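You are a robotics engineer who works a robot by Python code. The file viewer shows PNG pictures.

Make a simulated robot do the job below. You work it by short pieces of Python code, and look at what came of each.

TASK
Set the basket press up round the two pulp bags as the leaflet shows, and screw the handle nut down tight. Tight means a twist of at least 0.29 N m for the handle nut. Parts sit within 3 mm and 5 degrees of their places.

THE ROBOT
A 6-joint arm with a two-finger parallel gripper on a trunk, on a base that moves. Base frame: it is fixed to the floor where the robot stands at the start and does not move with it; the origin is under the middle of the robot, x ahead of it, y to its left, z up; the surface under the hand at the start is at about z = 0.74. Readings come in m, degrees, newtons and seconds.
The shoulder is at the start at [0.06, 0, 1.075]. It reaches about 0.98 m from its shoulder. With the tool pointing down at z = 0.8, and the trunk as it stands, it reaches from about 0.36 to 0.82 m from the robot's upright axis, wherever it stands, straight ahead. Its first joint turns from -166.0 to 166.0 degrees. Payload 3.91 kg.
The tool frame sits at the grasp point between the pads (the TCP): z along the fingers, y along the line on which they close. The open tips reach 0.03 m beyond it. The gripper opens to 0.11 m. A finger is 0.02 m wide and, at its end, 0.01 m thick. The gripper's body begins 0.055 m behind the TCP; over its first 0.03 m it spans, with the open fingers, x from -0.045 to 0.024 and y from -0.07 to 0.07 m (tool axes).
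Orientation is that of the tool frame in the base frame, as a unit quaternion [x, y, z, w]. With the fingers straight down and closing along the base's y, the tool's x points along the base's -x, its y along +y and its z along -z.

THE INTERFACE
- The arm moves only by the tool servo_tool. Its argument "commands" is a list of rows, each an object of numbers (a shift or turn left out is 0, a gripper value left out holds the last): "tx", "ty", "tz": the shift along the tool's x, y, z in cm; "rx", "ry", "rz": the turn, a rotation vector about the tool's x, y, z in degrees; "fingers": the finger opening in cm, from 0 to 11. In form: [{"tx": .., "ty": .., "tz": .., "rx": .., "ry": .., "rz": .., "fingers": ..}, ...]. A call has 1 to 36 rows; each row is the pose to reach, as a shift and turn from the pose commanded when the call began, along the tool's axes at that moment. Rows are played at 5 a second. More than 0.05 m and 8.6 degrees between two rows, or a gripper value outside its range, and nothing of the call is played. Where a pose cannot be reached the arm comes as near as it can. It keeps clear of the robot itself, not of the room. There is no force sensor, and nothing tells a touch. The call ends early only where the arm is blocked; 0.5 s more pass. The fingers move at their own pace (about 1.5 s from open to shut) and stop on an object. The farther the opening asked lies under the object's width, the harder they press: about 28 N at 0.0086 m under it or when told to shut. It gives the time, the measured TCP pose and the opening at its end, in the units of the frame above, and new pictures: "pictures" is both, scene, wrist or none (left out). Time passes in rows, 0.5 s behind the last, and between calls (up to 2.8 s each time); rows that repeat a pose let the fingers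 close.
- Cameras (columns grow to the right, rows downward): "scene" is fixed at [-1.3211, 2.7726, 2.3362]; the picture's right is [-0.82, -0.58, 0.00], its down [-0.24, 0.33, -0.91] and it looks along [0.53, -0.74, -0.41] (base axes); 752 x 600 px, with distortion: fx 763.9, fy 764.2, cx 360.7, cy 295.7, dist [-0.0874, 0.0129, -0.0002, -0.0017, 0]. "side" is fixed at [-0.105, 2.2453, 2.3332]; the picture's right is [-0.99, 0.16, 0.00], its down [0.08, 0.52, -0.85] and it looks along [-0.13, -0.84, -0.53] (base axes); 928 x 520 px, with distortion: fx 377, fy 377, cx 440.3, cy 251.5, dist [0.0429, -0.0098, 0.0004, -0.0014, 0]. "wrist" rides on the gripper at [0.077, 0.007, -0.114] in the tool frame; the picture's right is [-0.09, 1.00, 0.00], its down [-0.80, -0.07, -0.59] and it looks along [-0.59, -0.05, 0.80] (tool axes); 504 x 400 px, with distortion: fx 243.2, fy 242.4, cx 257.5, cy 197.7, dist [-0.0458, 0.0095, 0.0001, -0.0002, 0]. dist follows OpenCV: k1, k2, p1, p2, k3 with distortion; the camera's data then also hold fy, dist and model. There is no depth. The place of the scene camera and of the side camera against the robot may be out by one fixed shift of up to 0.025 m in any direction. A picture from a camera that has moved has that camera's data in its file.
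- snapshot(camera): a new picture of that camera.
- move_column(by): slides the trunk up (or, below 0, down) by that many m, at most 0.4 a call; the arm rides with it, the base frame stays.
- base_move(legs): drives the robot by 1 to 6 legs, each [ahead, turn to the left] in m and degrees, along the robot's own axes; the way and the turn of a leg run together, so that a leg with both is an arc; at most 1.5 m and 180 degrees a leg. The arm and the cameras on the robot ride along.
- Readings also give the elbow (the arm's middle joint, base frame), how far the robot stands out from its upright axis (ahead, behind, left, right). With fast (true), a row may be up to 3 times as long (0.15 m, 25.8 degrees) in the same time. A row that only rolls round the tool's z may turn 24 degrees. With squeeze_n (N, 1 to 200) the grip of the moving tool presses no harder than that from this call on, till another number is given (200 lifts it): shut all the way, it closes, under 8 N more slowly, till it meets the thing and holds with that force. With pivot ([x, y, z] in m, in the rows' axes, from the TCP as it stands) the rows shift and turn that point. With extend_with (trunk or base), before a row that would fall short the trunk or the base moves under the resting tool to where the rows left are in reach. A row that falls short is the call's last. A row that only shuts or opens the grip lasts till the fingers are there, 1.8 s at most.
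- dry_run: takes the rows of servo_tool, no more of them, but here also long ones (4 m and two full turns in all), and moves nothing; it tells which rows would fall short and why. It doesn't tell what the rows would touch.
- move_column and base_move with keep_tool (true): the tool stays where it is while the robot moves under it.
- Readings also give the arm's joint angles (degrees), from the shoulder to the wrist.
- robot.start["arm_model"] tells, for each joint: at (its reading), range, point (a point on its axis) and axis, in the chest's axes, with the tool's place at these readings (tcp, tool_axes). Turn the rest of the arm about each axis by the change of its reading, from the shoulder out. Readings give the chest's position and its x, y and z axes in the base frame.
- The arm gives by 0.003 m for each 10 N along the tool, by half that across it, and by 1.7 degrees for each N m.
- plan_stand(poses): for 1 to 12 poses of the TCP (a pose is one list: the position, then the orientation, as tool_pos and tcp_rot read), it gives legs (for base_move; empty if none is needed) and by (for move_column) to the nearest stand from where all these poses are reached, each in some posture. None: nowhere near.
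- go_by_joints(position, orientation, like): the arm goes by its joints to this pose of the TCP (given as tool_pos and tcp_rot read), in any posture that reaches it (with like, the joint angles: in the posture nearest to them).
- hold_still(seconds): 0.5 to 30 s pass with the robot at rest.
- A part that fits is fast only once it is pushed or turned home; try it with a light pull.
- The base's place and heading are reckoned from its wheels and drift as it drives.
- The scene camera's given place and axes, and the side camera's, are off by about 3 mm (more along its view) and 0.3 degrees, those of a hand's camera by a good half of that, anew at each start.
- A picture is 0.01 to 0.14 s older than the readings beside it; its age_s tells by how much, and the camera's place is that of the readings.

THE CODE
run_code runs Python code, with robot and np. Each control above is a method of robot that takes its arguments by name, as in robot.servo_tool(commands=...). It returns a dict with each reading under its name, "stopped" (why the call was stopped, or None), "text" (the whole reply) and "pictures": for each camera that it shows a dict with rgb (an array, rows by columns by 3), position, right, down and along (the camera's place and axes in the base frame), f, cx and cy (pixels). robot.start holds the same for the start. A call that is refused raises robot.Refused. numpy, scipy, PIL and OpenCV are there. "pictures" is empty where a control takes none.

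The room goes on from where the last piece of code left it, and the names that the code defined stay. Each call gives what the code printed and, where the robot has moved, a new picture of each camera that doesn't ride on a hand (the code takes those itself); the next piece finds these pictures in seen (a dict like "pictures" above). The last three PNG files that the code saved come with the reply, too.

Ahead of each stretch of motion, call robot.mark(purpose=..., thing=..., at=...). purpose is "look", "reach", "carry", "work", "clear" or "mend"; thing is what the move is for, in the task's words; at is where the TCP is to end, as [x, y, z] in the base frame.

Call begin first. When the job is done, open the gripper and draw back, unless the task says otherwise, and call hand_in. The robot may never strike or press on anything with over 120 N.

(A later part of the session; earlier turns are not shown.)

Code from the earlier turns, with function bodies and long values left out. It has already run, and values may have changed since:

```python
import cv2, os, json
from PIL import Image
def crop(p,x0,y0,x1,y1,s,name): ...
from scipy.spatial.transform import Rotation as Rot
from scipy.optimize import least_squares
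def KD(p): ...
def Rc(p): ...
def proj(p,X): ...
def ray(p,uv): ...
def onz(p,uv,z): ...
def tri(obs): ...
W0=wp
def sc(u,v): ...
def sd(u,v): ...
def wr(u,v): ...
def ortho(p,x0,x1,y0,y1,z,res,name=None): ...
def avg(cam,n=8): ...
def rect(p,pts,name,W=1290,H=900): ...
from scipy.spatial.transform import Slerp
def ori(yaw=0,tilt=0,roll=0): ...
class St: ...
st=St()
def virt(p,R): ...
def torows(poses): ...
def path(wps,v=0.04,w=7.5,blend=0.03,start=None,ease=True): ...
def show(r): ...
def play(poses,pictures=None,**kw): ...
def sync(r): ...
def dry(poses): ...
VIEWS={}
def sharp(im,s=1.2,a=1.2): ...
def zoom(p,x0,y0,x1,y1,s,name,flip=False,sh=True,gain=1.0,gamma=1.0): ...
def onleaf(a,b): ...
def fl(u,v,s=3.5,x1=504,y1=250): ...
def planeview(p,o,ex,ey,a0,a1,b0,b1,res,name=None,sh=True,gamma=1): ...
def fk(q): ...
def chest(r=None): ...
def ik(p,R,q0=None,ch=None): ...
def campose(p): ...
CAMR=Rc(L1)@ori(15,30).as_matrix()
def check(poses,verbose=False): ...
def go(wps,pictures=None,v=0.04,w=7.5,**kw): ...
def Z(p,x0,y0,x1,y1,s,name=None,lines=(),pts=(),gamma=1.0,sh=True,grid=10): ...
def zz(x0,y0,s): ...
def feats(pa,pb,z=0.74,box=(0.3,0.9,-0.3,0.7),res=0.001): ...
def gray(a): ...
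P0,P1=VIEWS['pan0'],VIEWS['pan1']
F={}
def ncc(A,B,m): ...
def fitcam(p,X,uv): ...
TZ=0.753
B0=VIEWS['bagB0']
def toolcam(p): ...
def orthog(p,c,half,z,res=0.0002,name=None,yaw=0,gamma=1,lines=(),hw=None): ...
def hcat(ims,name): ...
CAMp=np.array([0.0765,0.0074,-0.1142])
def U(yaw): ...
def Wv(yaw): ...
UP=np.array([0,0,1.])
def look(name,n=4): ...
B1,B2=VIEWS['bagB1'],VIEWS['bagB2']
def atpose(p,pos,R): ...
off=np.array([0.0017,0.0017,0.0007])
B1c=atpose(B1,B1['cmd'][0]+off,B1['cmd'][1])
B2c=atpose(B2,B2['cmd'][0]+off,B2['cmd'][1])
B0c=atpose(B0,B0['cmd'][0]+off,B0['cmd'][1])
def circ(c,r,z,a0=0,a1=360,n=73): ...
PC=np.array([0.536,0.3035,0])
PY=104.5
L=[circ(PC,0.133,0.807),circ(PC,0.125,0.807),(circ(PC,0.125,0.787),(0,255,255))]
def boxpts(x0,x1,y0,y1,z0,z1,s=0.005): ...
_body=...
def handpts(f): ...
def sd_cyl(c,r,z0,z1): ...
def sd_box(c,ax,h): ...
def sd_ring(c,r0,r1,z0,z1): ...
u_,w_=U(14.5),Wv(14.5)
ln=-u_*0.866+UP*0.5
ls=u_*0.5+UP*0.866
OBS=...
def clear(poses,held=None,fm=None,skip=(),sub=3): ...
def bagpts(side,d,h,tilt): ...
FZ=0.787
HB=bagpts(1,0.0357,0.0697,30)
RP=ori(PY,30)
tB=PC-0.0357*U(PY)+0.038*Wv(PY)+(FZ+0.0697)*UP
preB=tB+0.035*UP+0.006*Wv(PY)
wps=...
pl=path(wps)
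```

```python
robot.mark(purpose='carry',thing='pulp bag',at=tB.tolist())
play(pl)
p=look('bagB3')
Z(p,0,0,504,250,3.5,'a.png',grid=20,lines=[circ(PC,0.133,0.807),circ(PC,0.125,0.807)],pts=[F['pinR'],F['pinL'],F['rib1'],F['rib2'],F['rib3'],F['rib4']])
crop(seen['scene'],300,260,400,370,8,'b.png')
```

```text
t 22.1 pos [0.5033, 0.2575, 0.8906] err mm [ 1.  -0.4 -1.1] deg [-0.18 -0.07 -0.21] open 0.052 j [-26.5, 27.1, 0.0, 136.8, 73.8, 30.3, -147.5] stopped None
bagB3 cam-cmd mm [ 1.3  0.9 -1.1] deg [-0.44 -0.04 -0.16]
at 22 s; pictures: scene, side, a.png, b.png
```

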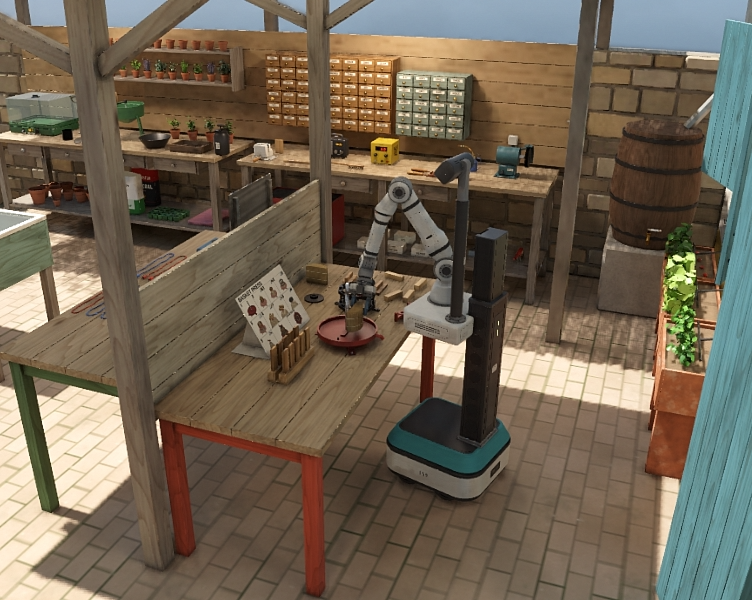

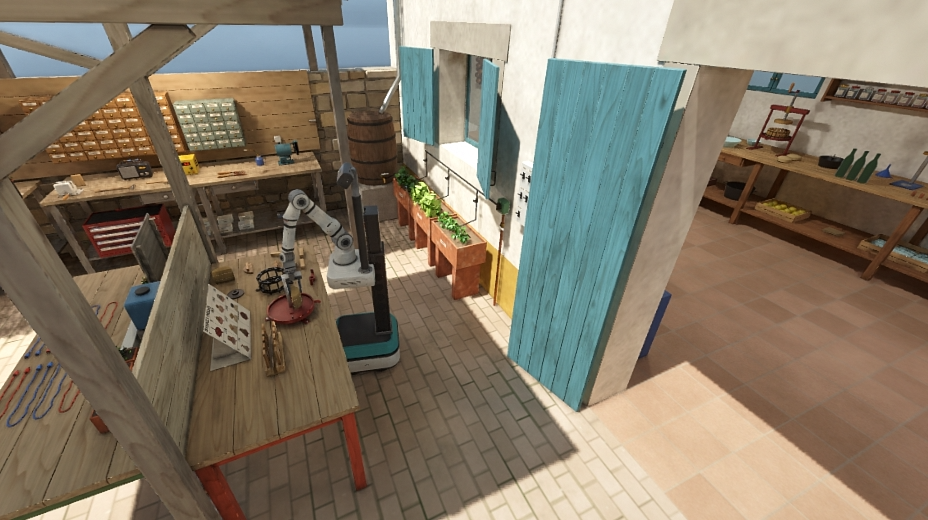

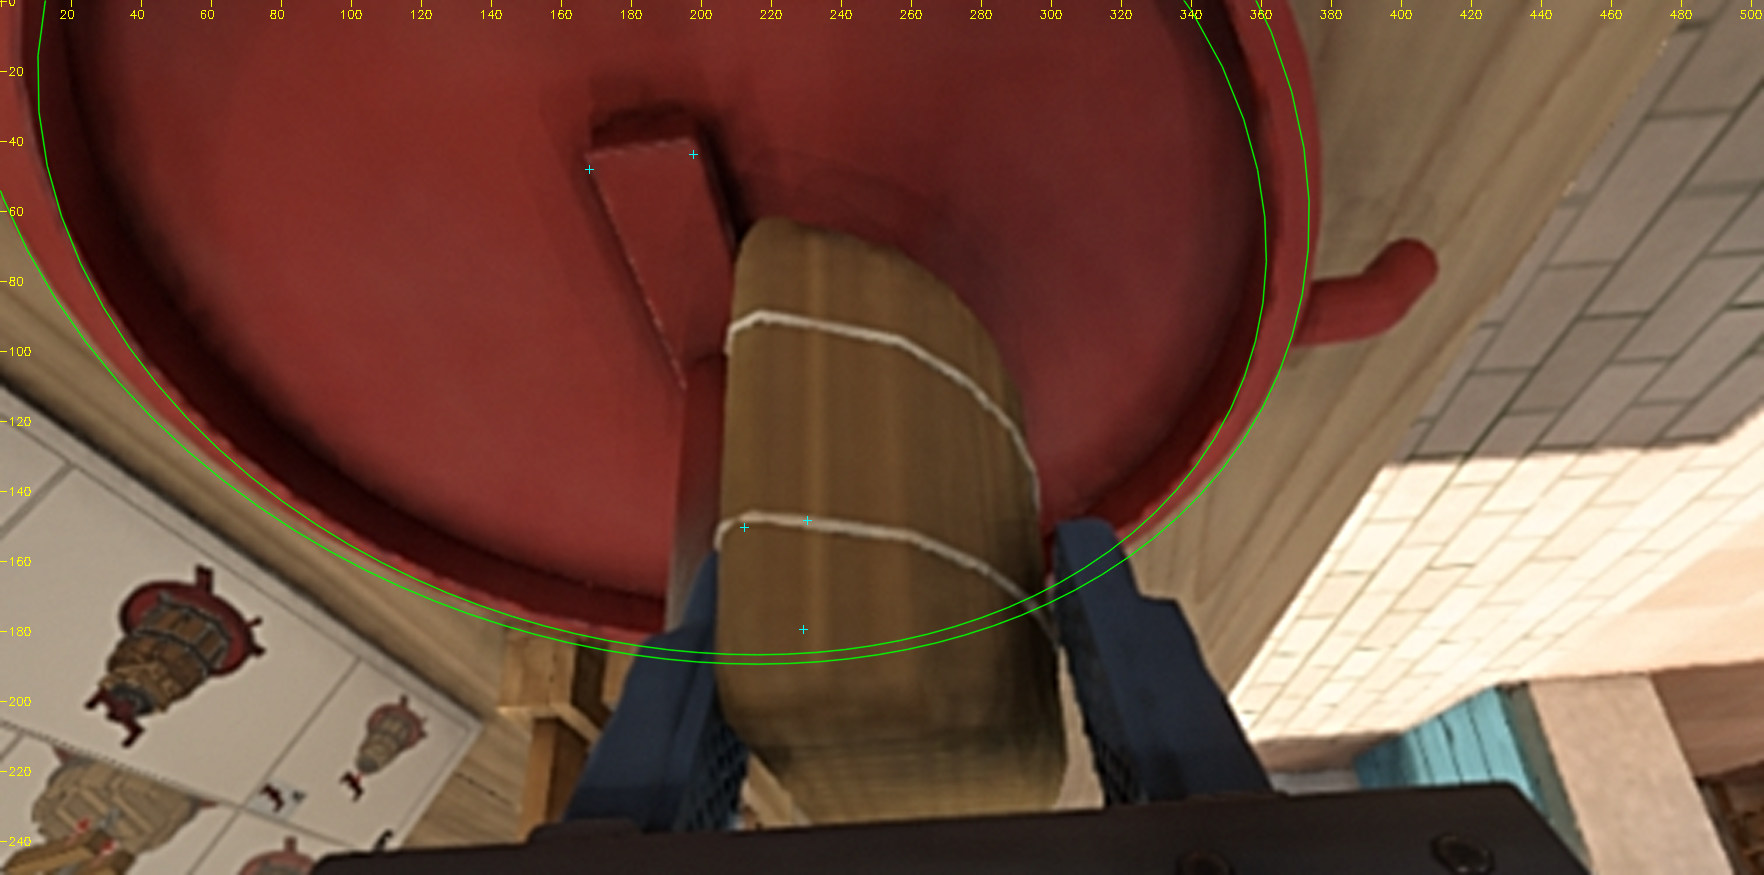

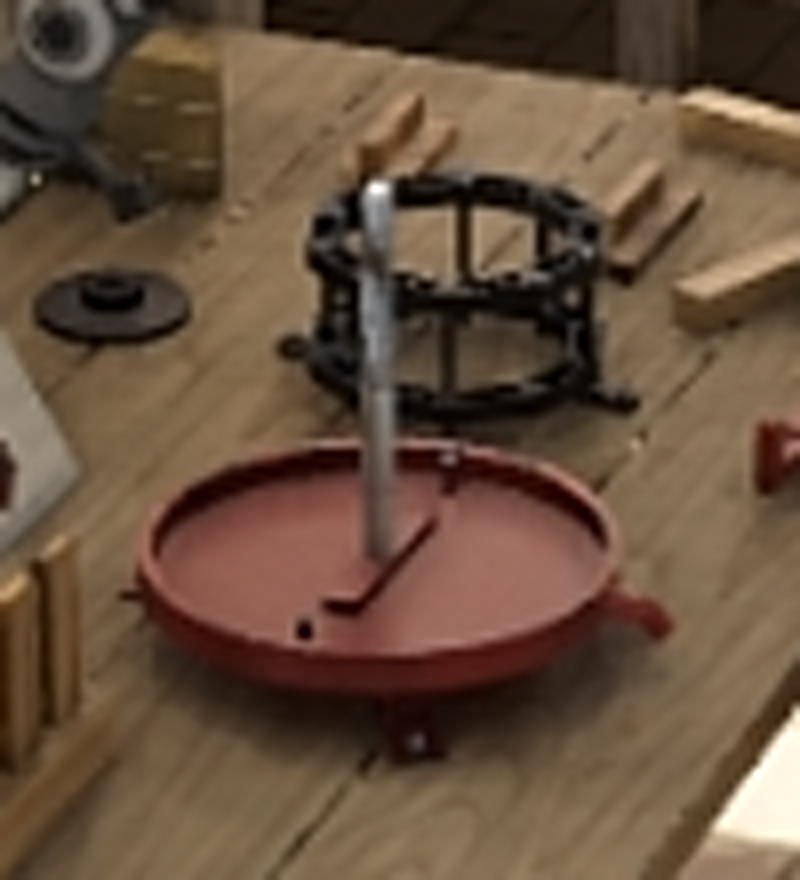

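```python
from scipy.ndimage import map_coordinates
CAMp0=CAMp.copy(); CAMR0=CAMR.copy()
PAR={}; PRI={}
def var(n,v,s):
    PAR[n]=np.atleast_1d(np.array(v,float)).copy(); PRI[n]=(PAR[n].copy(),np.broadcast_to(np.array(s,float),PAR[n].shape).copy())
var('mt',[0,0,0],0.002); var('mr',[0,0,0],0.003)
def regview(k,sp=0.0008,sr=0.0025):
    p=VIEWS[k]; a,b=campose(p); ps=[a,p['tcp']+p.get('shift',0)]; Rs=[b,p['R']]
    if 'cmd' in p: ps.append(p['cmd'][0]); Rs.append(p['cmd'][1])
    p['p0']=np.mean(ps,0); p['R0']=Rot.concatenate(Rs).mean()
    var('v_'+k,np.zeros(6),[sp]*3+[sr]*3)
    p['lab']=cv2.GaussianBlur(np.sqrt(p['rgb'].astype(np.float32)/255)*255,(0,0),0.5)
def toolpose(k,P=None):
    P=P or PAR; p=VIEWS[k]; d=P['v_'+k]; return p['p0']+d[:3],Rot.from_rotvec(d[3:])*p['R0']
def camat(pos,R,P=None,base=None):
    P=P or PAR; q=dict(base or W0); M=R.as_matrix(); q['position']=pos+M@(CAMp0+P['mt'])
    q['right'],q['down'],q['along']=CAMR0@Rot.from_rotvec(P['mr']).as_matrix().T@M.T; return q
def cam(k,P=None):
    if k.startswith('T:'): return camat(np.zeros(3),Rot.identity(),P,VIEWS[k[2:]])
    return camat(*toolpose(k,P),P,VIEWS[k])
def fproj(c,X):
    D=c['dist']; Y=(X-c['position'])@np.array([c['right'],c['down'],c['along']]).T
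    x=Y[:,0]/Y[:,2]; y=Y[:,1]/Y[:,2]; r2=x*x+y*y; k=1+D[0]*r2+D[1]*r2*r2
    return np.c_[c['f']*(x*k+2*D[2]*x*y+D[3]*(r2+2*x*x))+c['cx'],c['fy']*(y*k+D[2]*(r2+2*y*y)+2*D[3]*x*y)+c['cy']]
def seg(a,b,n=12,m=0.08): t=np.linspace(m,1-m,n)[:,None]; return np.array(a)*(1-t)+np.array(b)*t
def handmask(k):
    p=VIEWS[k]; m=np.zeros((400,504),np.uint8); c=cam('T:'+k); h=p.get('open',0.11)/2
    for s in(1,-1):
        for B in (boxpts(-.011,.011,s*h-.001,s*h+.001,-.055,.027,.02),):
            B=np.vstack([B,B*[1,1,1]+[0,s*.015,0]]); cv2.fillConvexPoly(m,cv2.convexHull(fproj(c,B).astype(np.int32)),255)
    cv2.fillPoly(m,[np.array([[60,238],[460,216],[504,260],[504,400],[0,400],[0,320]])],255)
    for poly in p.get('excl',[]): cv2.fillPoly(m,[np.array(poly,np.int32)],255)
    return cv2.dilate(m,np.ones((5,5),np.uint8))
class Edge:
    def __init__(s,k,fn,sig=0.5,pol=0,usemask=True,name='',thr=3,excl=(),kind='edge'): s.k,s.fn,s.sig,s.pol,s.usemask,s.name,s.thr,s.excl,s.kind=k,fn,sig,pol,usemask,name,thr,excl,kind; s.idx=np.zeros(0,int)
    def search(s,rng=3):
        c=cam(s.k); vk=s.k[2:] if s.k.startswith('T:') else s.k; p=VIEWS[vk]; X=s.fn(PAR,c); uv=fproj(c,X)
        t=np.gradient(uv,axis=0); t/=np.linalg.norm(t,axis=1,keepdims=True)+1e-9; n=np.c_[-t[:,1],t[:,0]]
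        ok=(uv[:,0]>4)&(uv[:,0]<499)&(uv[:,1]>4)&(uv[:,1]<395)&(((X-c['position'])@c['along'])>0.02)
        m=np.zeros((400,504),np.uint8)
        if s.usemask:
            if 'mask' not in p: p['mask']=handmask(vk)
            m=p['mask'].copy()
        for poly in s.excl: cv2.fillPoly(m,[np.array(poly,np.int32)],255)
        ii=np.clip(np.nan_to_num(uv).round().astype(int),0,[503,399]); ok&=m[ii[:,1],ii[:,0]]==0
        ds=np.arange(-rng-.5,rng+.51,.25); idx=[];tg=[]
        for i in np.where(ok)[0]:
            pr=0
            for o in(-1,0,1):
                q=uv[i]+o*t[i]*0.7+ds[:,None]*n[i]; pr=pr+np.stack([map_coordinates(p['lab'][...,ch],[q[:,1],q[:,0]],order=1,mode='nearest') for ch in range(3)],1)/3
            g=pr[4:]-pr[:-4]
            if s.kind=='bright': mag=pr.mean(1)[2:-2]-pr.mean(1).min()
            elif s.kind=='dark': mag=pr.mean(1).max()-pr.mean(1)[2:-2]
            else: mag=np.linalg.norm(g,axis=1)/1.73 if s.pol==0 else s.pol*g.mean(1)
            j=int(np.argmax(mag))
            if j in(0,len(mag)-1) or mag[j]<s.thr: continue
            lo=j;hi=j
            while lo>0 and mag[lo-1]>0.75*mag[j]: lo-=1
            while hi<len(mag)-1 and mag[hi+1]>0.75*mag[j]: hi+=1
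            w=mag[lo:hi+1]-0.75*mag[j]; d=(ds[2:-2][lo:hi+1]*w).sum()/w.sum()
            idx.append(i);tg.append(uv[i]+d*n[i])
        s.idx=np.array(idx,int); s.tg=np.array(tg).reshape(-1,2); s.n=n[s.idx]
    def res(s,P,c):
        if len(s.idx)==0: return np.zeros(0)
        return ((fproj(c,s.fn(P,c)[s.idx])-s.tg)*s.n).sum(1)/s.sig
class Pt:
    def __init__(s,k,fn,uv,sig=0.4,name=''): s.k,s.fn,s.uv,s.sig,s.name=k,fn,np.array(uv,float),sig,name
    def search(s,rng=0): pass
    def res(s,P,c): return ((fproj(c,np.atleast_2d(s.fn(P,c)))-s.uv)/s.sig).ravel()
def solve(obs,free,rngs=(3,2,1.5),verbose=True):
    for rng in rngs:
        if rng:
            for o in obs: o.search(rng)
        sz=[len(PAR[n]) for n in free]; of=np.r_[0,np.cumsum(sz)]
        m0=np.concatenate([PRI[n][0] for n in free]); s0=np.concatenate([PRI[n][1] for n in free]); x0=(np.concatenate([PAR[n] for n in free])-m0)/s0
        def unpack(x):
            P=dict(PAR); y=m0+x*s0
            for i,n in enumerate(free): P[n]=y[of[i]:of[i+1]]
            return P
        def f(x):
            P=unpack(x); cs={k:cam(k,P) for k in {o.k for o in obs}}
            r=np.concatenate([o.res(P,cs[o.k]) for o in obs]); r=np.sign(r)*np.sqrt(4*np.log1p(r*r/4))
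            return np.r_[r,x]
        s=least_squares(f,x0,method='lm' ,max_nfev=25*(len(x0)+1),xtol=1e-4,ftol=1e-4); PAR.update(unpack(s.x))
    cov=np.linalg.inv(s.jac.T@s.jac); sd_=np.sqrt(np.diag(cov))*s0
    if verbose:
        for i,n in enumerate(free): print(n,PAR[n].round(4),'+-',sd_[of[i]:of[i+1]].round(4))
    if verbose>1:
        for o in obs:
            r=o.res(PAR,cam(o.k))*o.sig
            if len(r): print('  ',o.k,o.name,len(r),'mean %.2f rms %.2f'%(r.mean(),np.sqrt((r*r).mean())))
def drawobs(k,obs,box,s,name=None,gamma=0.8,extra=()):
    c=cam(k); im=Z(c,*box,s,lines=[o.fn(PAR,c) for o in obs if o.k==k and isinstance(o,Edge)]+list(extra),pts=[x for o in obs if o.k==k and isinstance(o,Pt) for x in np.atleast_2d(o.fn(PAR,c))],gamma=gamma,grid=20)
    for o in obs:
        if o.k==k and isinstance(o,Edge) and len(o.idx):
            for q in o.tg: cv2.circle(im,tuple(((q-box[:2]+.5)*s-.5).round().astype(int).tolist()),1,(255,0,255),-1)
    if name: Image.fromarray(im).save(name)
    return im
for k in ['w0','leaf1','leaf2','pan0']: VIEWS[k]['shift']=np.array([0.0008,0.0007,0])
for k in ['bagB0','bagB1','bagB2']: VIEWS[k]['cmd']=(VIEWS[k]['cmd'][0]+off,VIEWS[k]['cmd'][1])
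VIEWS['bagB1']['open']=0.09;VIEWS['bagB2']['open']=0.0521;VIEWS['bagB3']['open']=0.052
VIEWS['bagB3']['excl']=[[(207,60),(260,62),(300,110),(310,240),(185,240),(190,105),(208,100)]]
for k in ['pan0','pan1']: VIEWS[k]['excl']=[[(262,120),(280,120),(288,185),(264,185)]]
VIEWS['w0']['excl']=[[(425,120),(504,165),(504,186),(425,135)]]
for k in VIEWS: regview(k)
var('pan',[0.536,0.3035,104.5],[.01,.01,2]); var('rim',[0.134,0.126,0.807,0.787],0.005); var('rib',[0.060,0.0105,0.795],0.003); var('pin',[0.108,0.807],0.003); var('rod',[0.008,1.019],[0.002,0.01]); var('fing',[0.0095,0.025],[0.0015,0.003])
def PF(P,a,b,z):
    """a along the rib, b to its left (towards the robot)"""
    x,y,t=P['pan']; return np.array([x,y,0])+a*U(t)+b*Wv(t)+z*UP
def sil(c,ctr,r,z0,z1,s,n=12):
    d=np.array([ctr[0],ctr[1],0])-c['position']*[1,1,0]; L=np.linalg.norm(d); d/=L; nn=np.array([-d[1],d[0],0]); a=min(r/L,.99)
    o=np.array([ctr[0],ctr[1],0])+r*(s*nn*np.sqrt(1-a*a)-d*a); return seg(o+z0*UP,o+z1*UP,n,0)
def ribc(P,i,j): return PF(P,i*P['rib'][0],j*P['rib'][1],P['rib'][2])
panobs=[]
for k,(a0,a1) in (('w0',(-40,185)),('pan0',(0,360)),('pan1',(0,360)),('bagB3',(-10,215))):
    panobs.append(Edge(k,lambda P,c,a0=a0,a1=a1:circ(P['pan'],P['rim'][0],P['rim'][2],a0,a1,50),name='out',sig=0.6))
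    panobs.append(Edge(k,lambda P,c:circ(P['pan'],P['rim'][1],P['rim'][2],0,360,60),name='in',sig=0.6))
a=zz(170,0,6); b=zz(315,0,6)
for k,z_,pts in (('pan1',a,[(192,674),(996,609),(371,606),(377,683),(808,569),(808,648)]),('w0',b,[(225,811),(965,585),(366,720),(371,778),(767,596),(766,656)])):
    panobs.append(Pt(k,lambda P,c:np.array([PF(P,-P['pin'][0],0,P['pin'][1]),PF(P,P['pin'][0],0,P['pin'][1])]),[z_(*q) for q in pts[:2]],0.2,'pins'))
    panobs.append(Pt(k,lambda P,c:np.array([ribc(P,-1,1),ribc(P,-1,-1),ribc(P,1,1),ribc(P,1,-1)]),[z_(*q) for q in pts[2:]],0.6,'rib'))
panobs.append(Pt('pan1',lambda P,c:PF(P,0,0,P['rod'][1]),[a(639,1056)],0.2,'top'))
for s_ in(1,-1):
    panobs.append(Edge('pan1',lambda P,c,s_=s_:sil(c,P['pan'],P['rod'][0],0.92,1.0,s_),usemask=False,name='rod'))
    panobs.append(Edge('w0',lambda P,c,s_=s_:sil(c,P['pan'],P['rod'][0],0.9,0.99,s_),usemask=False,name='rod'))
f35=zz(0,0,3.5)
panobs.append(Pt('bagB3',lambda P,c:np.array([ribc(P,-1,1),ribc(P,-1,-1)]),[f35(691,138),f35(586,156)],0.5,'rib'))
panobs.append(Edge('bagB3',lambda P,c:seg(ribc(P,-1,-1),PF(P,-0.005,-P['rib'][1],P['rib'][2])),usemask=False,name='ribedge',kind='bright',thr=2))
finobs=[]
for k in('bagB0','pan1','bagB1','leaf1'):
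    h=VIEWS[k].get('open',0.11)/2
    for s_ in(1,-1):
        finobs.append(Edge('T:'+k,lambda P,c,s_=s_,h=h:seg([-P['fing'][0],s_*h,0.015],[-P['fing'][0],s_*h,-0.015],8),usemask=False,name='far'))
Z(cam('T:pan1'),100,130,420,250,6,'a.png',gamma=.5,lines=[seg([i*.0095,s_*.055,.025],[i*.0095,s_*.055,-.05],2,0) for i in(1,-1) for s_ in(1,-1)]+[seg([-.0095,s_*.055,.025],[.0095,s_*.055,.025],2,0) for s_ in(1,-1)])
solve(panobs,['pan','rim','rib','pin','rod','mt','mr','v_w0','v_pan0','v_pan1','v_bagB3'],rngs=(4,2.5,1.5),verbose=2)
drawobs('bagB3',panobs,(0,0,504,250),3.5,'b.png');
hcat([drawobs('pan1',panobs,(170,0,370,190),4.5),drawobs('w0',panobs,(315,0,504,190),4.5)],'c.png')
```

```text
pan [  0.5365   0.3028 104.437 ] +- [0.0009 0.0008 0.1763]
rim [0.1355 0.127  0.8022 0.787 ] +- [0.0004 0.0004 0.0014 0.005 ]
rib [0.0597 0.0098 0.7943] +- [0.0004 0.0002 0.0015]
pin [0.1079 0.8065] +- [0.0004 0.0015]
rod [0.0077 1.0196] +- [0.0001 0.0016]
mt [-0.0014 -0.0018  0.    ] +- [0.0008 0.0008 0.0015]
mr [-0.0021  0.003   0.0008] +- [0.0014 0.0017 0.0024]
v_w0 [ 0.0004  0.0004 -0.0001  0.0004  0.0033  0.0005] +- [0.0007 0.0007 0.0007 0.0017 0.0017 0.002 ]
v_pan0 [-0.0003 -0.0001  0.0005 -0.0004 -0.0003  0.    ] +- [0.0006 0.0006 0.0005 0.002  0.002  0.0025]
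v_pan1 [ 0.0001 -0.0007  0.0002  0.0026 -0.0006 -0.0013] +- [0.0006 0.0006 0.0005 0.0015 0.0019 0.0021]
v_bagB3 [-0.0002  0.0005 -0.0004 -0.0003 -0.0008  0.0001] +- [0.0008 0.0008 0.0006 0.0021 0.0019 0.0023]
   w0 out 32 mean -0.05 rms 0.32
   w0 in 42 mean -0.04 rms 0.35
   pan0 out 41 mean 0.01 rms 0.18
   pan0 in 53 mean 0.04 rms 0.42
   pan1 out 43 mean 0.02 rms 0.18
   pan1 in 56 mean 0.02 rms 0.39
   bagB3 out 26 mean -0.07 rms 0.22
   bagB3 in 28 mean 0.05 rms 0.36
   pan1 pins 4 mean 0.07 rms 0.15
   pan1 rib 8 mean -0.01 rms 0.39
   w0 pins 4 mean -0.02 rms 0.14
   w0 rib 8 mean -0.13 rms 0.27
   pan1 top 2 mean 0.84 rms 1.19
   pan1 rod 12 mean 0.02 rms 0.18
   w0 rod 6 mean 0.34 rms 0.39
   pan1 rod 8 mean 0.28 rms 0.49
   w0 rod 9 mean -0.10 rms 0.57
   bagB3 rib 4 mean 0.08 rms 0.77
   bagB3 ribedge 10 mean 0.07 rms 0.42
at 22 s; pictures: a.png, b.png, c.png
```

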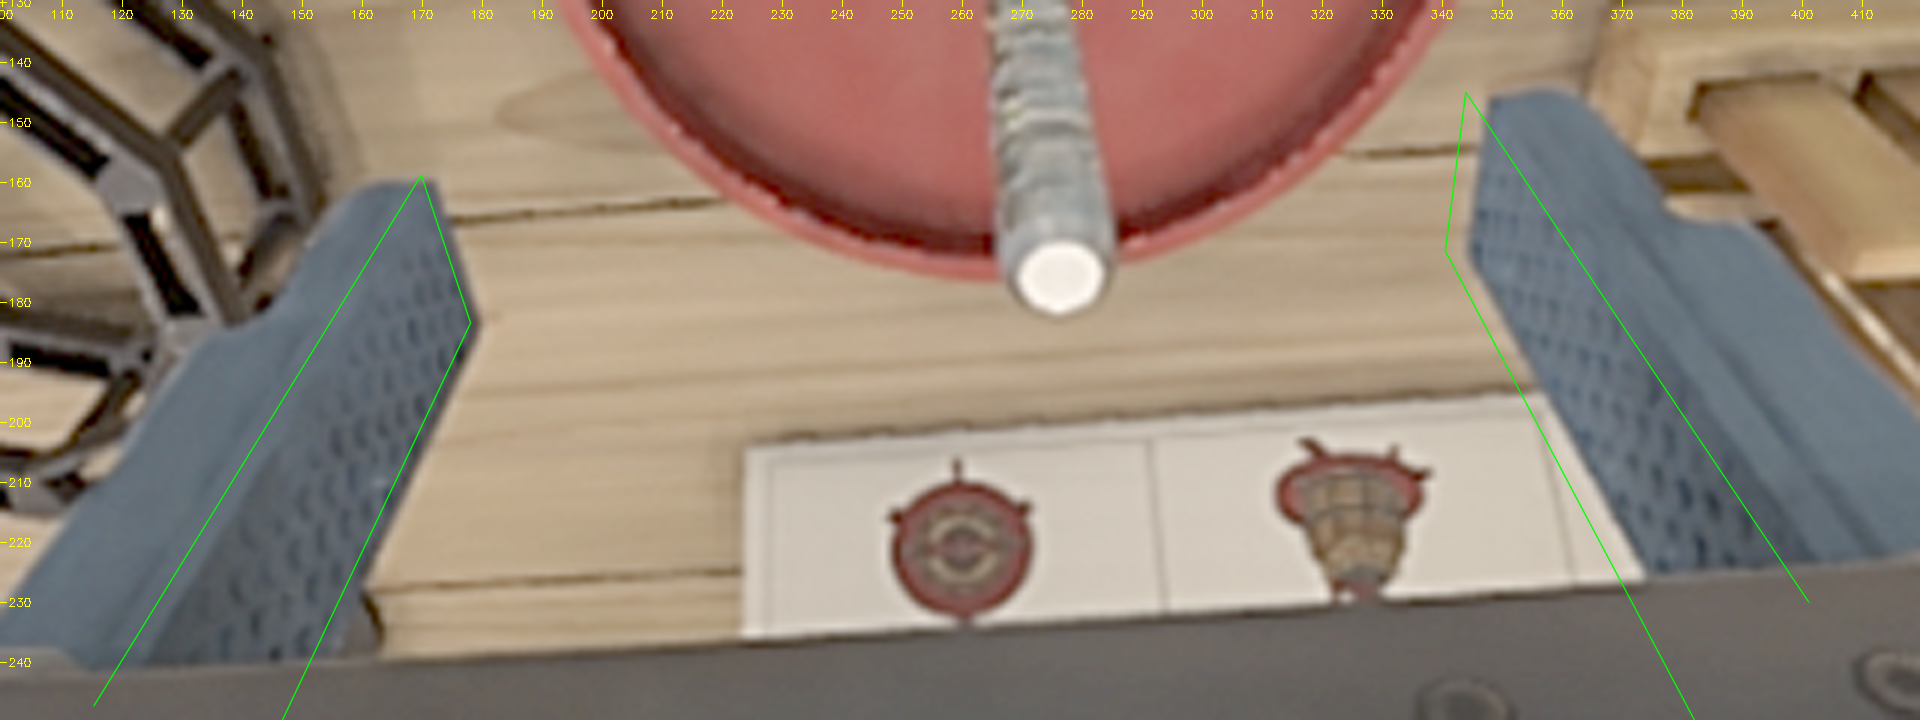

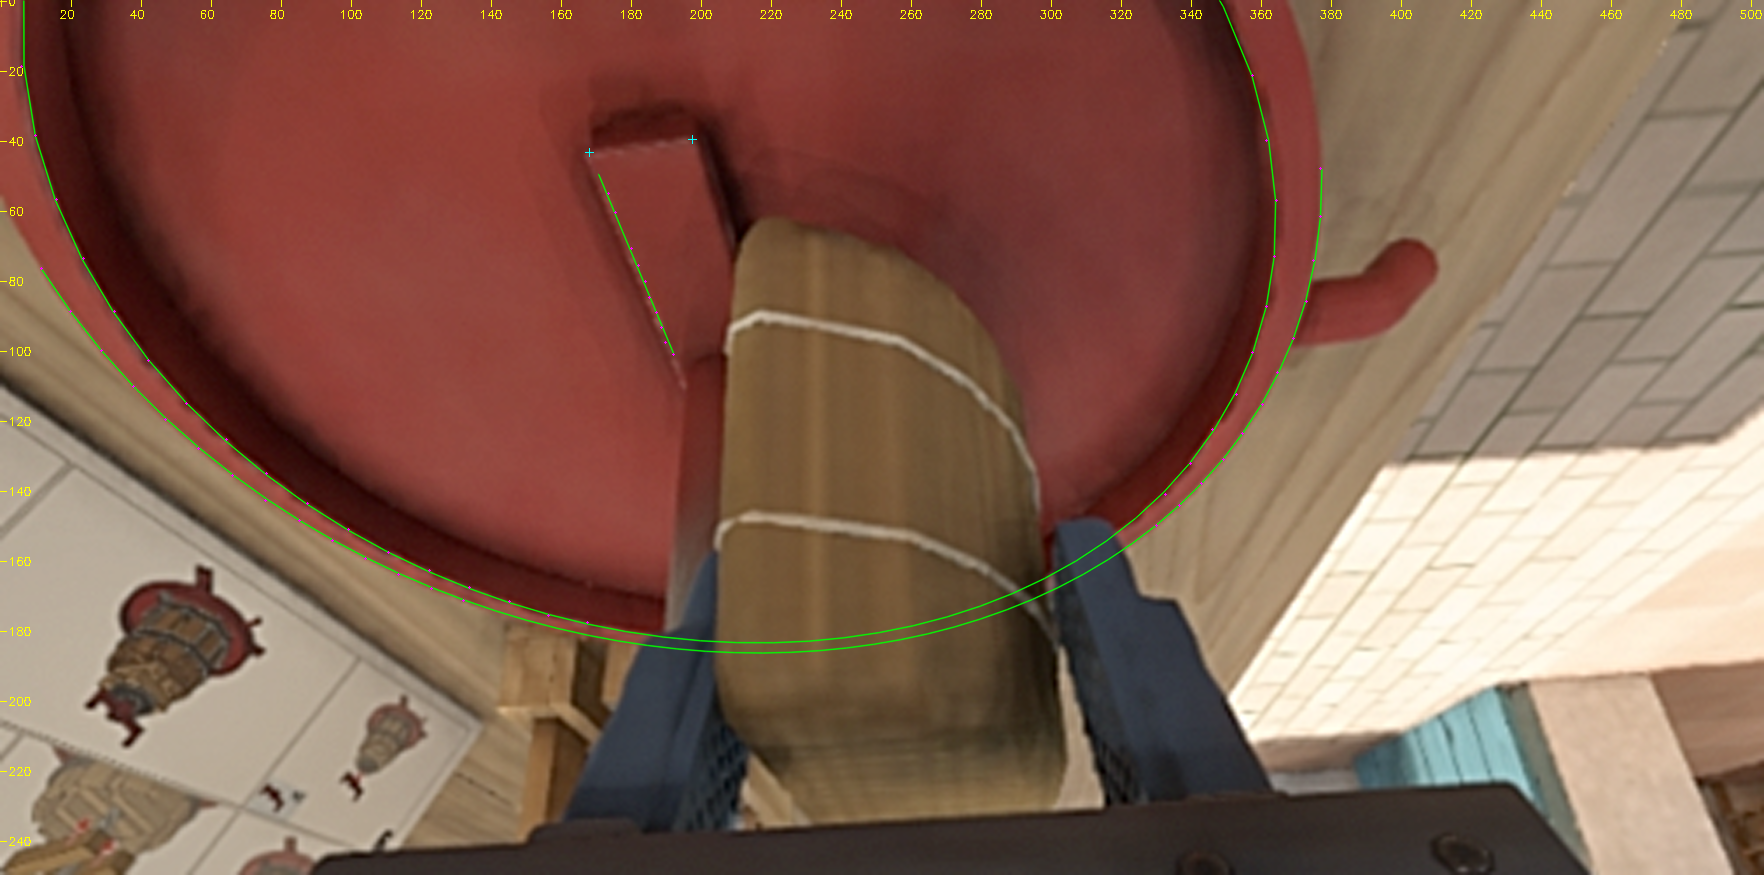

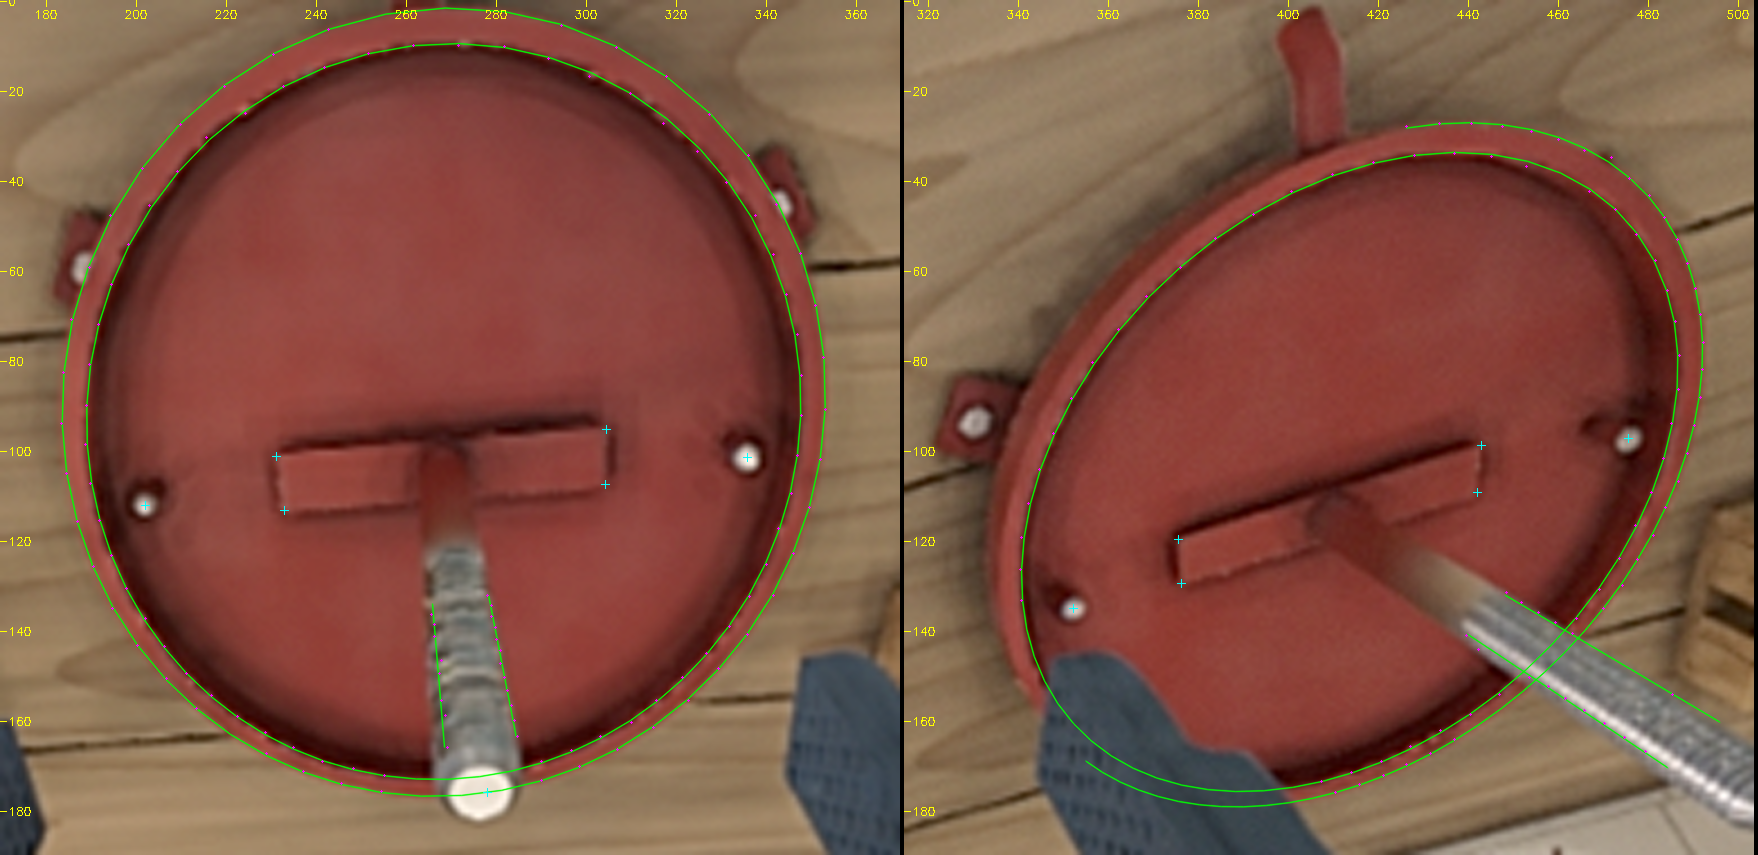

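```python
panobs=[o for o in panobs if o.name!='rod']
g=zz(100,130,6)
var('fing',[0.0095,0.025,0.0],[0.0015,0.002,0.0006])
finobs=[Pt('T:pan1',lambda P,c:np.array([[i*P['fing'][0],s_*(0.055+P['fing'][2]),P['fing'][1]] for s_ in(-1,1) for i in(1,-1)]),[g(437,182),g(481,322),g(1489,99),g(1469,254)],0.4,'tips')]
for k in('bagB0','pan1','bagB1','leaf1'):
    h=VIEWS[k].get('open',0.11)/2
    for s_ in(1,-1):
        finobs.append(Edge('T:'+k,lambda P,c,s_=s_,h=h:seg([-P['fing'][0],s_*(h+P['fing'][2]),0.02],[-P['fing'][0],s_*(h+P['fing'][2]),-0.015],8),usemask=False,name='far',sig=0.8))
panobs.append(Pt('bagB3',lambda P,c:np.array([PF(P,-P['rib'][0],j*P['rib'][1],P['rim'][3]) for j in(1,-1)]),[f35(692,105),f35(594,124)],1.0,'ribfoot'))
solve(panobs+finobs,['pan','rim','rib','pin','rod','mt','mr','fing','v_w0','v_pan0','v_pan1','v_bagB3'],rngs=(4,2,1.5),verbose=2)
k='bagB3'; print('true-cmd',toolpose(k)[0]-st.p,(toolpose(k)[1]*st.R.inv()).as_rotvec(degrees=True))
c=cam('bagB3'); PC=np.array([*PAR['pan'][:2],0]); PY=PAR['pan'][2]
zb=toolpose(k)[0][2]-0.0697
hcat([orthog(c,PC,0.08,z,yaw=PY,hw=0.08) for z in (zb+0.058,PAR['rib'][2])],'a.png')
hcat([orthog(cam(k),(0.986,0.205),0.08,z,yaw=14,hw=0.04) for k,z in (('bagB0',0.811),('bagB1',0.811),('bagB2',0.811),('bagB0',0.84),('bagB1',0.84))],'b.png')
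Z(c,150,10,230,120,9,'c.png',gamma=.6,lines=[[PF(PAR,i*PAR['rib'][0],j*PAR['rib'][1],z) for i,j in((0,1),(-1,1),(-1,-1),(0,-1))] for z in(PAR['rib'][2],PAR['rim'][3])]);
```

```text
pan [  0.5369   0.3013 104.6   ] +- [0.0006 0.0006 0.156 ]
rim [0.1356 0.1271 0.8024 0.7848] +- [0.0004 0.0004 0.0011 0.0015]
rib [0.0598 0.0098 0.7942] +- [0.0003 0.0002 0.0012]
pin [0.1079 0.8067] +- [0.0004 0.0012]
rod [0.008  1.0184] +- [0.002  0.0013]
mt [ 0.0003 -0.0018 -0.0003] +- [0.0006 0.0003 0.0011]
mr [ 0.001  -0.0002 -0.0002] +- [0.0014 0.0018 0.0018]
fing [0.0092 0.0238 0.0002] +- [0.0001 0.0013 0.0003]
v_w0 [0.0002 0.0004 0.0001 0.0001 0.0004 0.0006] +- [0.0007 0.0007 0.0007 0.0017 0.0019 0.0019]
v_pan0 [-0.     -0.0002  0.0002 -0.0006 -0.0006 -0.0001] +- [0.0006 0.0006 0.0005 0.0019 0.002  0.0025]
v_pan1 [ 0.0003 -0.0001 -0.      0.0001 -0.0014 -0.0012] +- [0.0006 0.0006 0.0005 0.0015 0.0019 0.0021]
v_bagB3 [-0.0005 -0.0001 -0.0001 -0.0021  0.0013  0.0005] +- [0.0006 0.0006 0.0006 0.0021 0.0018 0.0023]
   w0 out 32 mean -0.06 rms 0.30
   w0 in 42 mean -0.04 rms 0.31
   pan0 out 41 mean -0.01 rms 0.18
   pan0 in 53 mean 0.03 rms 0.41
   pan1 out 43 mean 0.01 rms 0.16
   pan1 in 56 mean 0.02 rms 0.36
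   bagB3 out 26 mean -0.07 rms 0.25
   bagB3 in 28 mean 0.04 rms 0.35
   pan1 pins 4 mean 0.08 rms 0.15
   pan1 rib 8 mean -0.06 rms 0.41
   w0 pins 4 mean -0.01 rms 0.09
   w0 rib 8 mean -0.21 rms 0.35
   pan1 top 2 mean -0.01 rms 0.01
   bagB3 rib 4 mean -0.01 rms 0.68
   bagB3 ribedge 10 mean 0.09 rms 0.45
   bagB3 ribfoot 4 mean 0.25 rms 0.74
   T:pan1 tips 8 mean -0.00 rms 0.29
   T:bagB0 far 8 mean -0.15 rms 0.25
   T:bagB0 far 8 mean 0.08 rms 0.15
   T:pan1 far 8 mean -0.09 rms 0.12
   T:pan1 far 8 mean 0.03 rms 0.08
   T:bagB1 far 8 mean 0.08 rms 0.13
   T:bagB1 far 8 mean -0.11 rms 0.14
   T:leaf1 far 7 mean -0.06 rms 0.13
   T:leaf1 far 8 mean 0.07 rms 0.16
true-cmd [ 0.0003  0.0001 -0.0008] [-0.3267  0.0378 -0.099 ]
at 22 s; pictures: a.png, c.png
```

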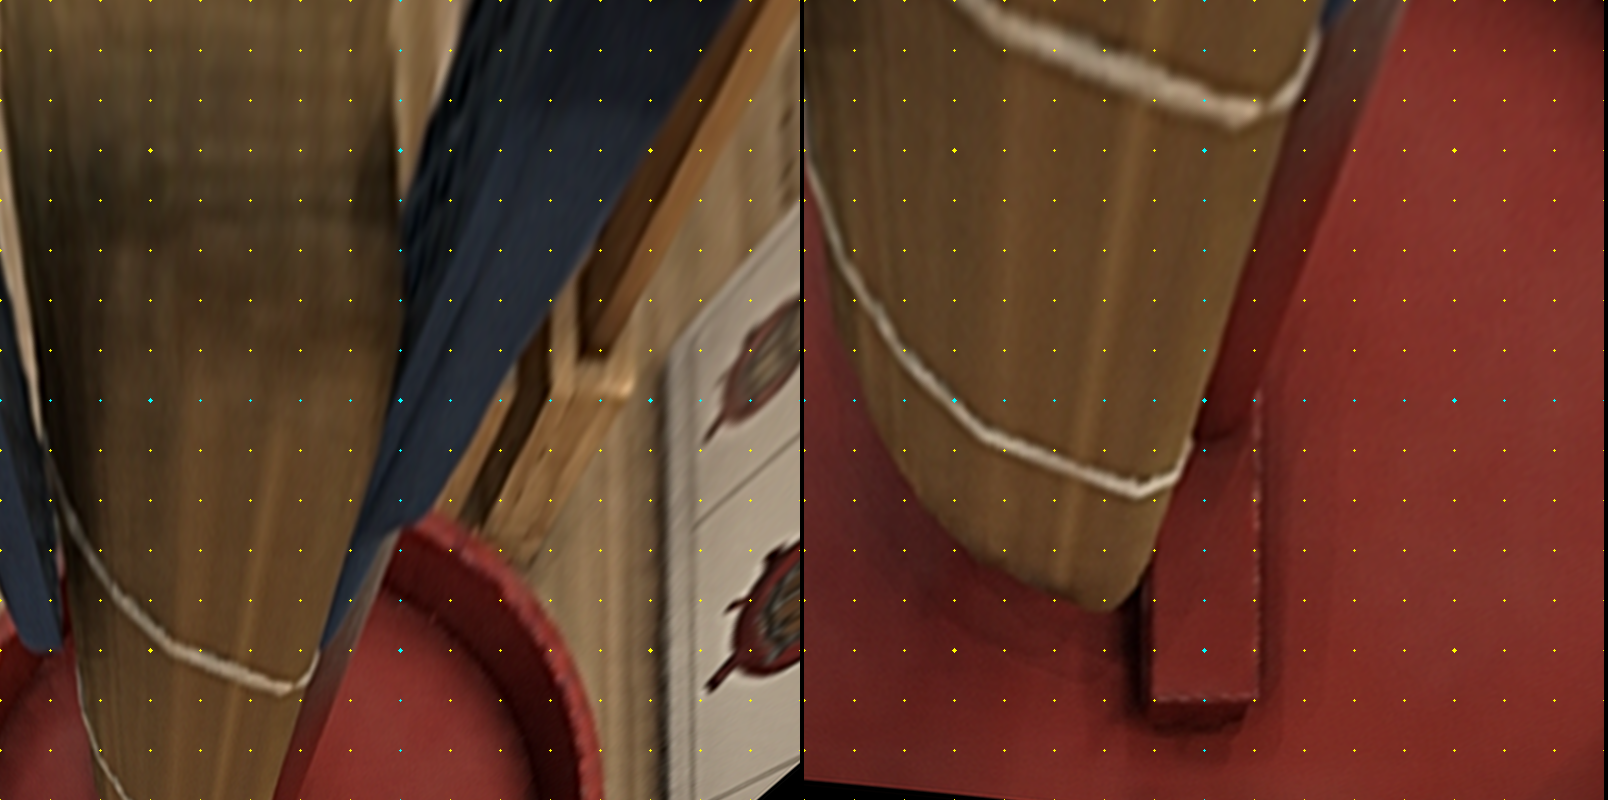

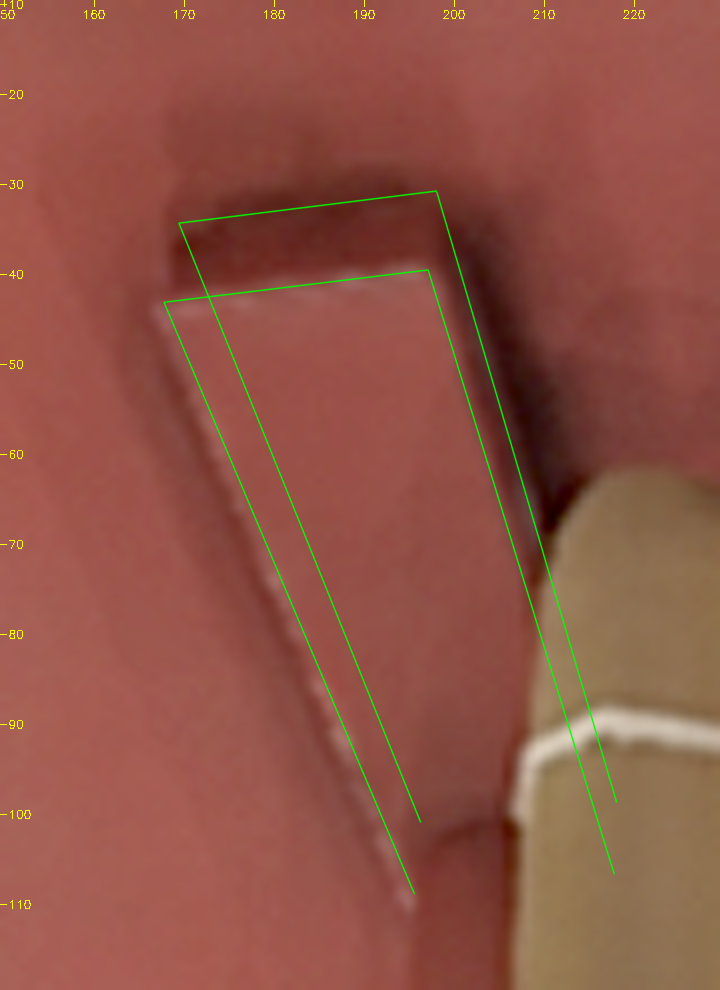

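View /workdir/runs/start0/b.png

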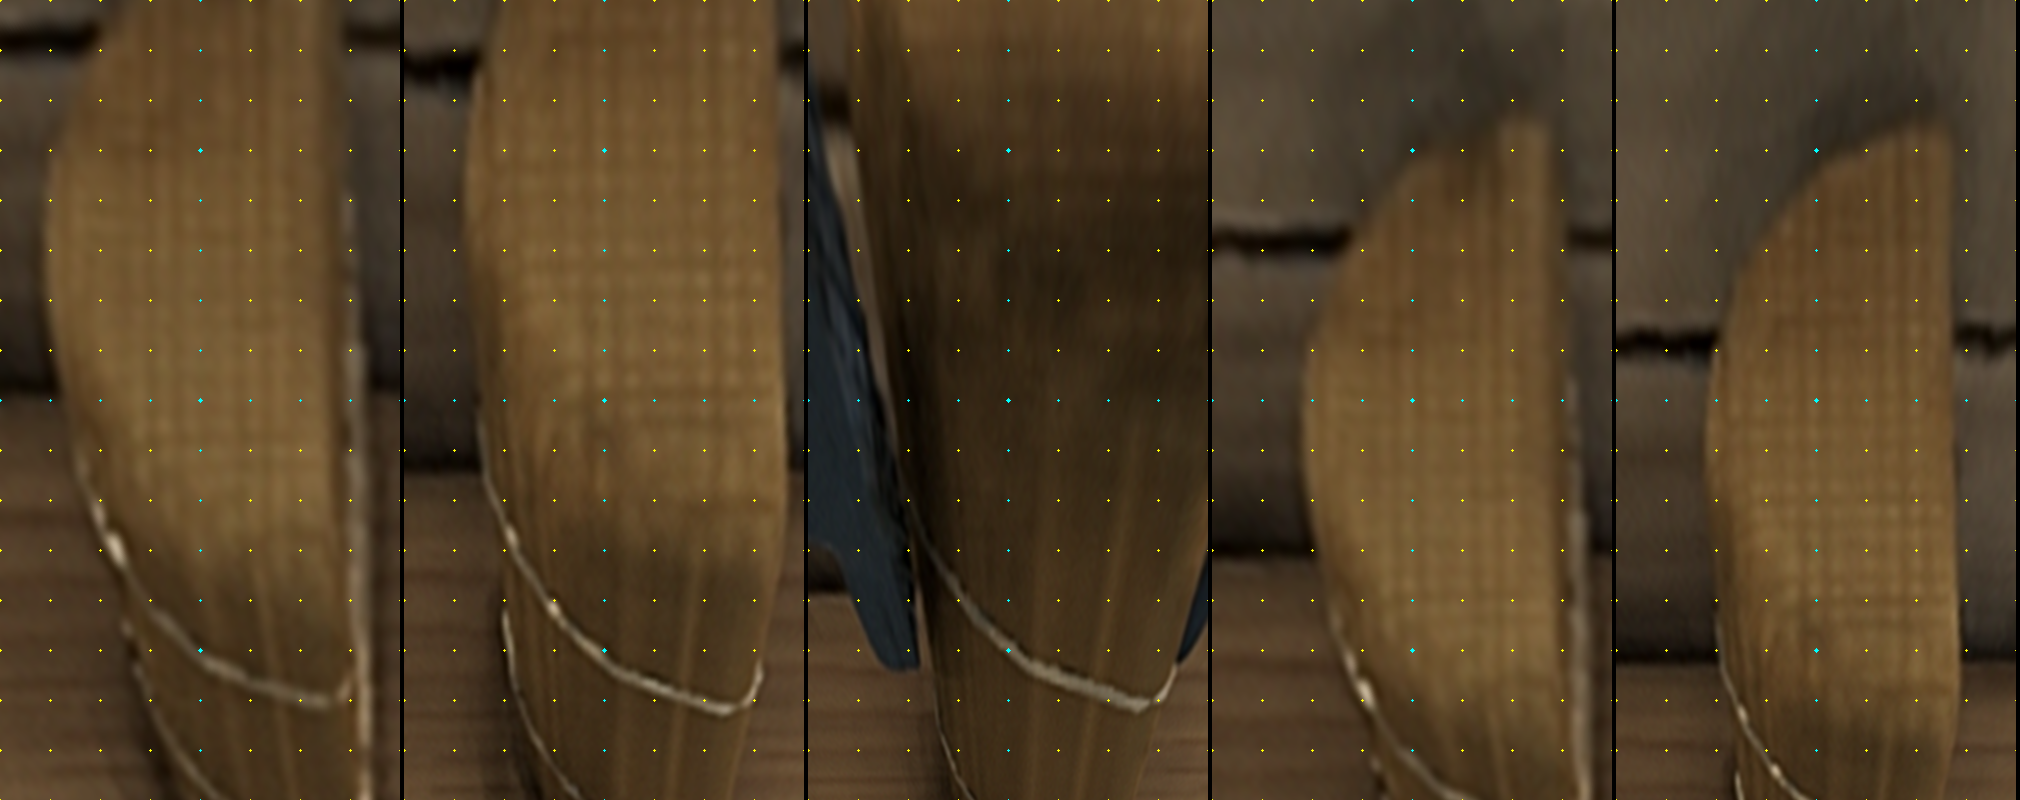

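```python
c=cam('bagB0')
hcat([orthog(c,(1.045,-0.10),0.09,z,yaw=14,hw=0.06) for z in (0.782,0.811,0.84)],'a.png')
Z(c,30,60,130,180,8,'b.png',gamma=.7);
```

```text
at 22 s; pictures: a.png, b.png
```

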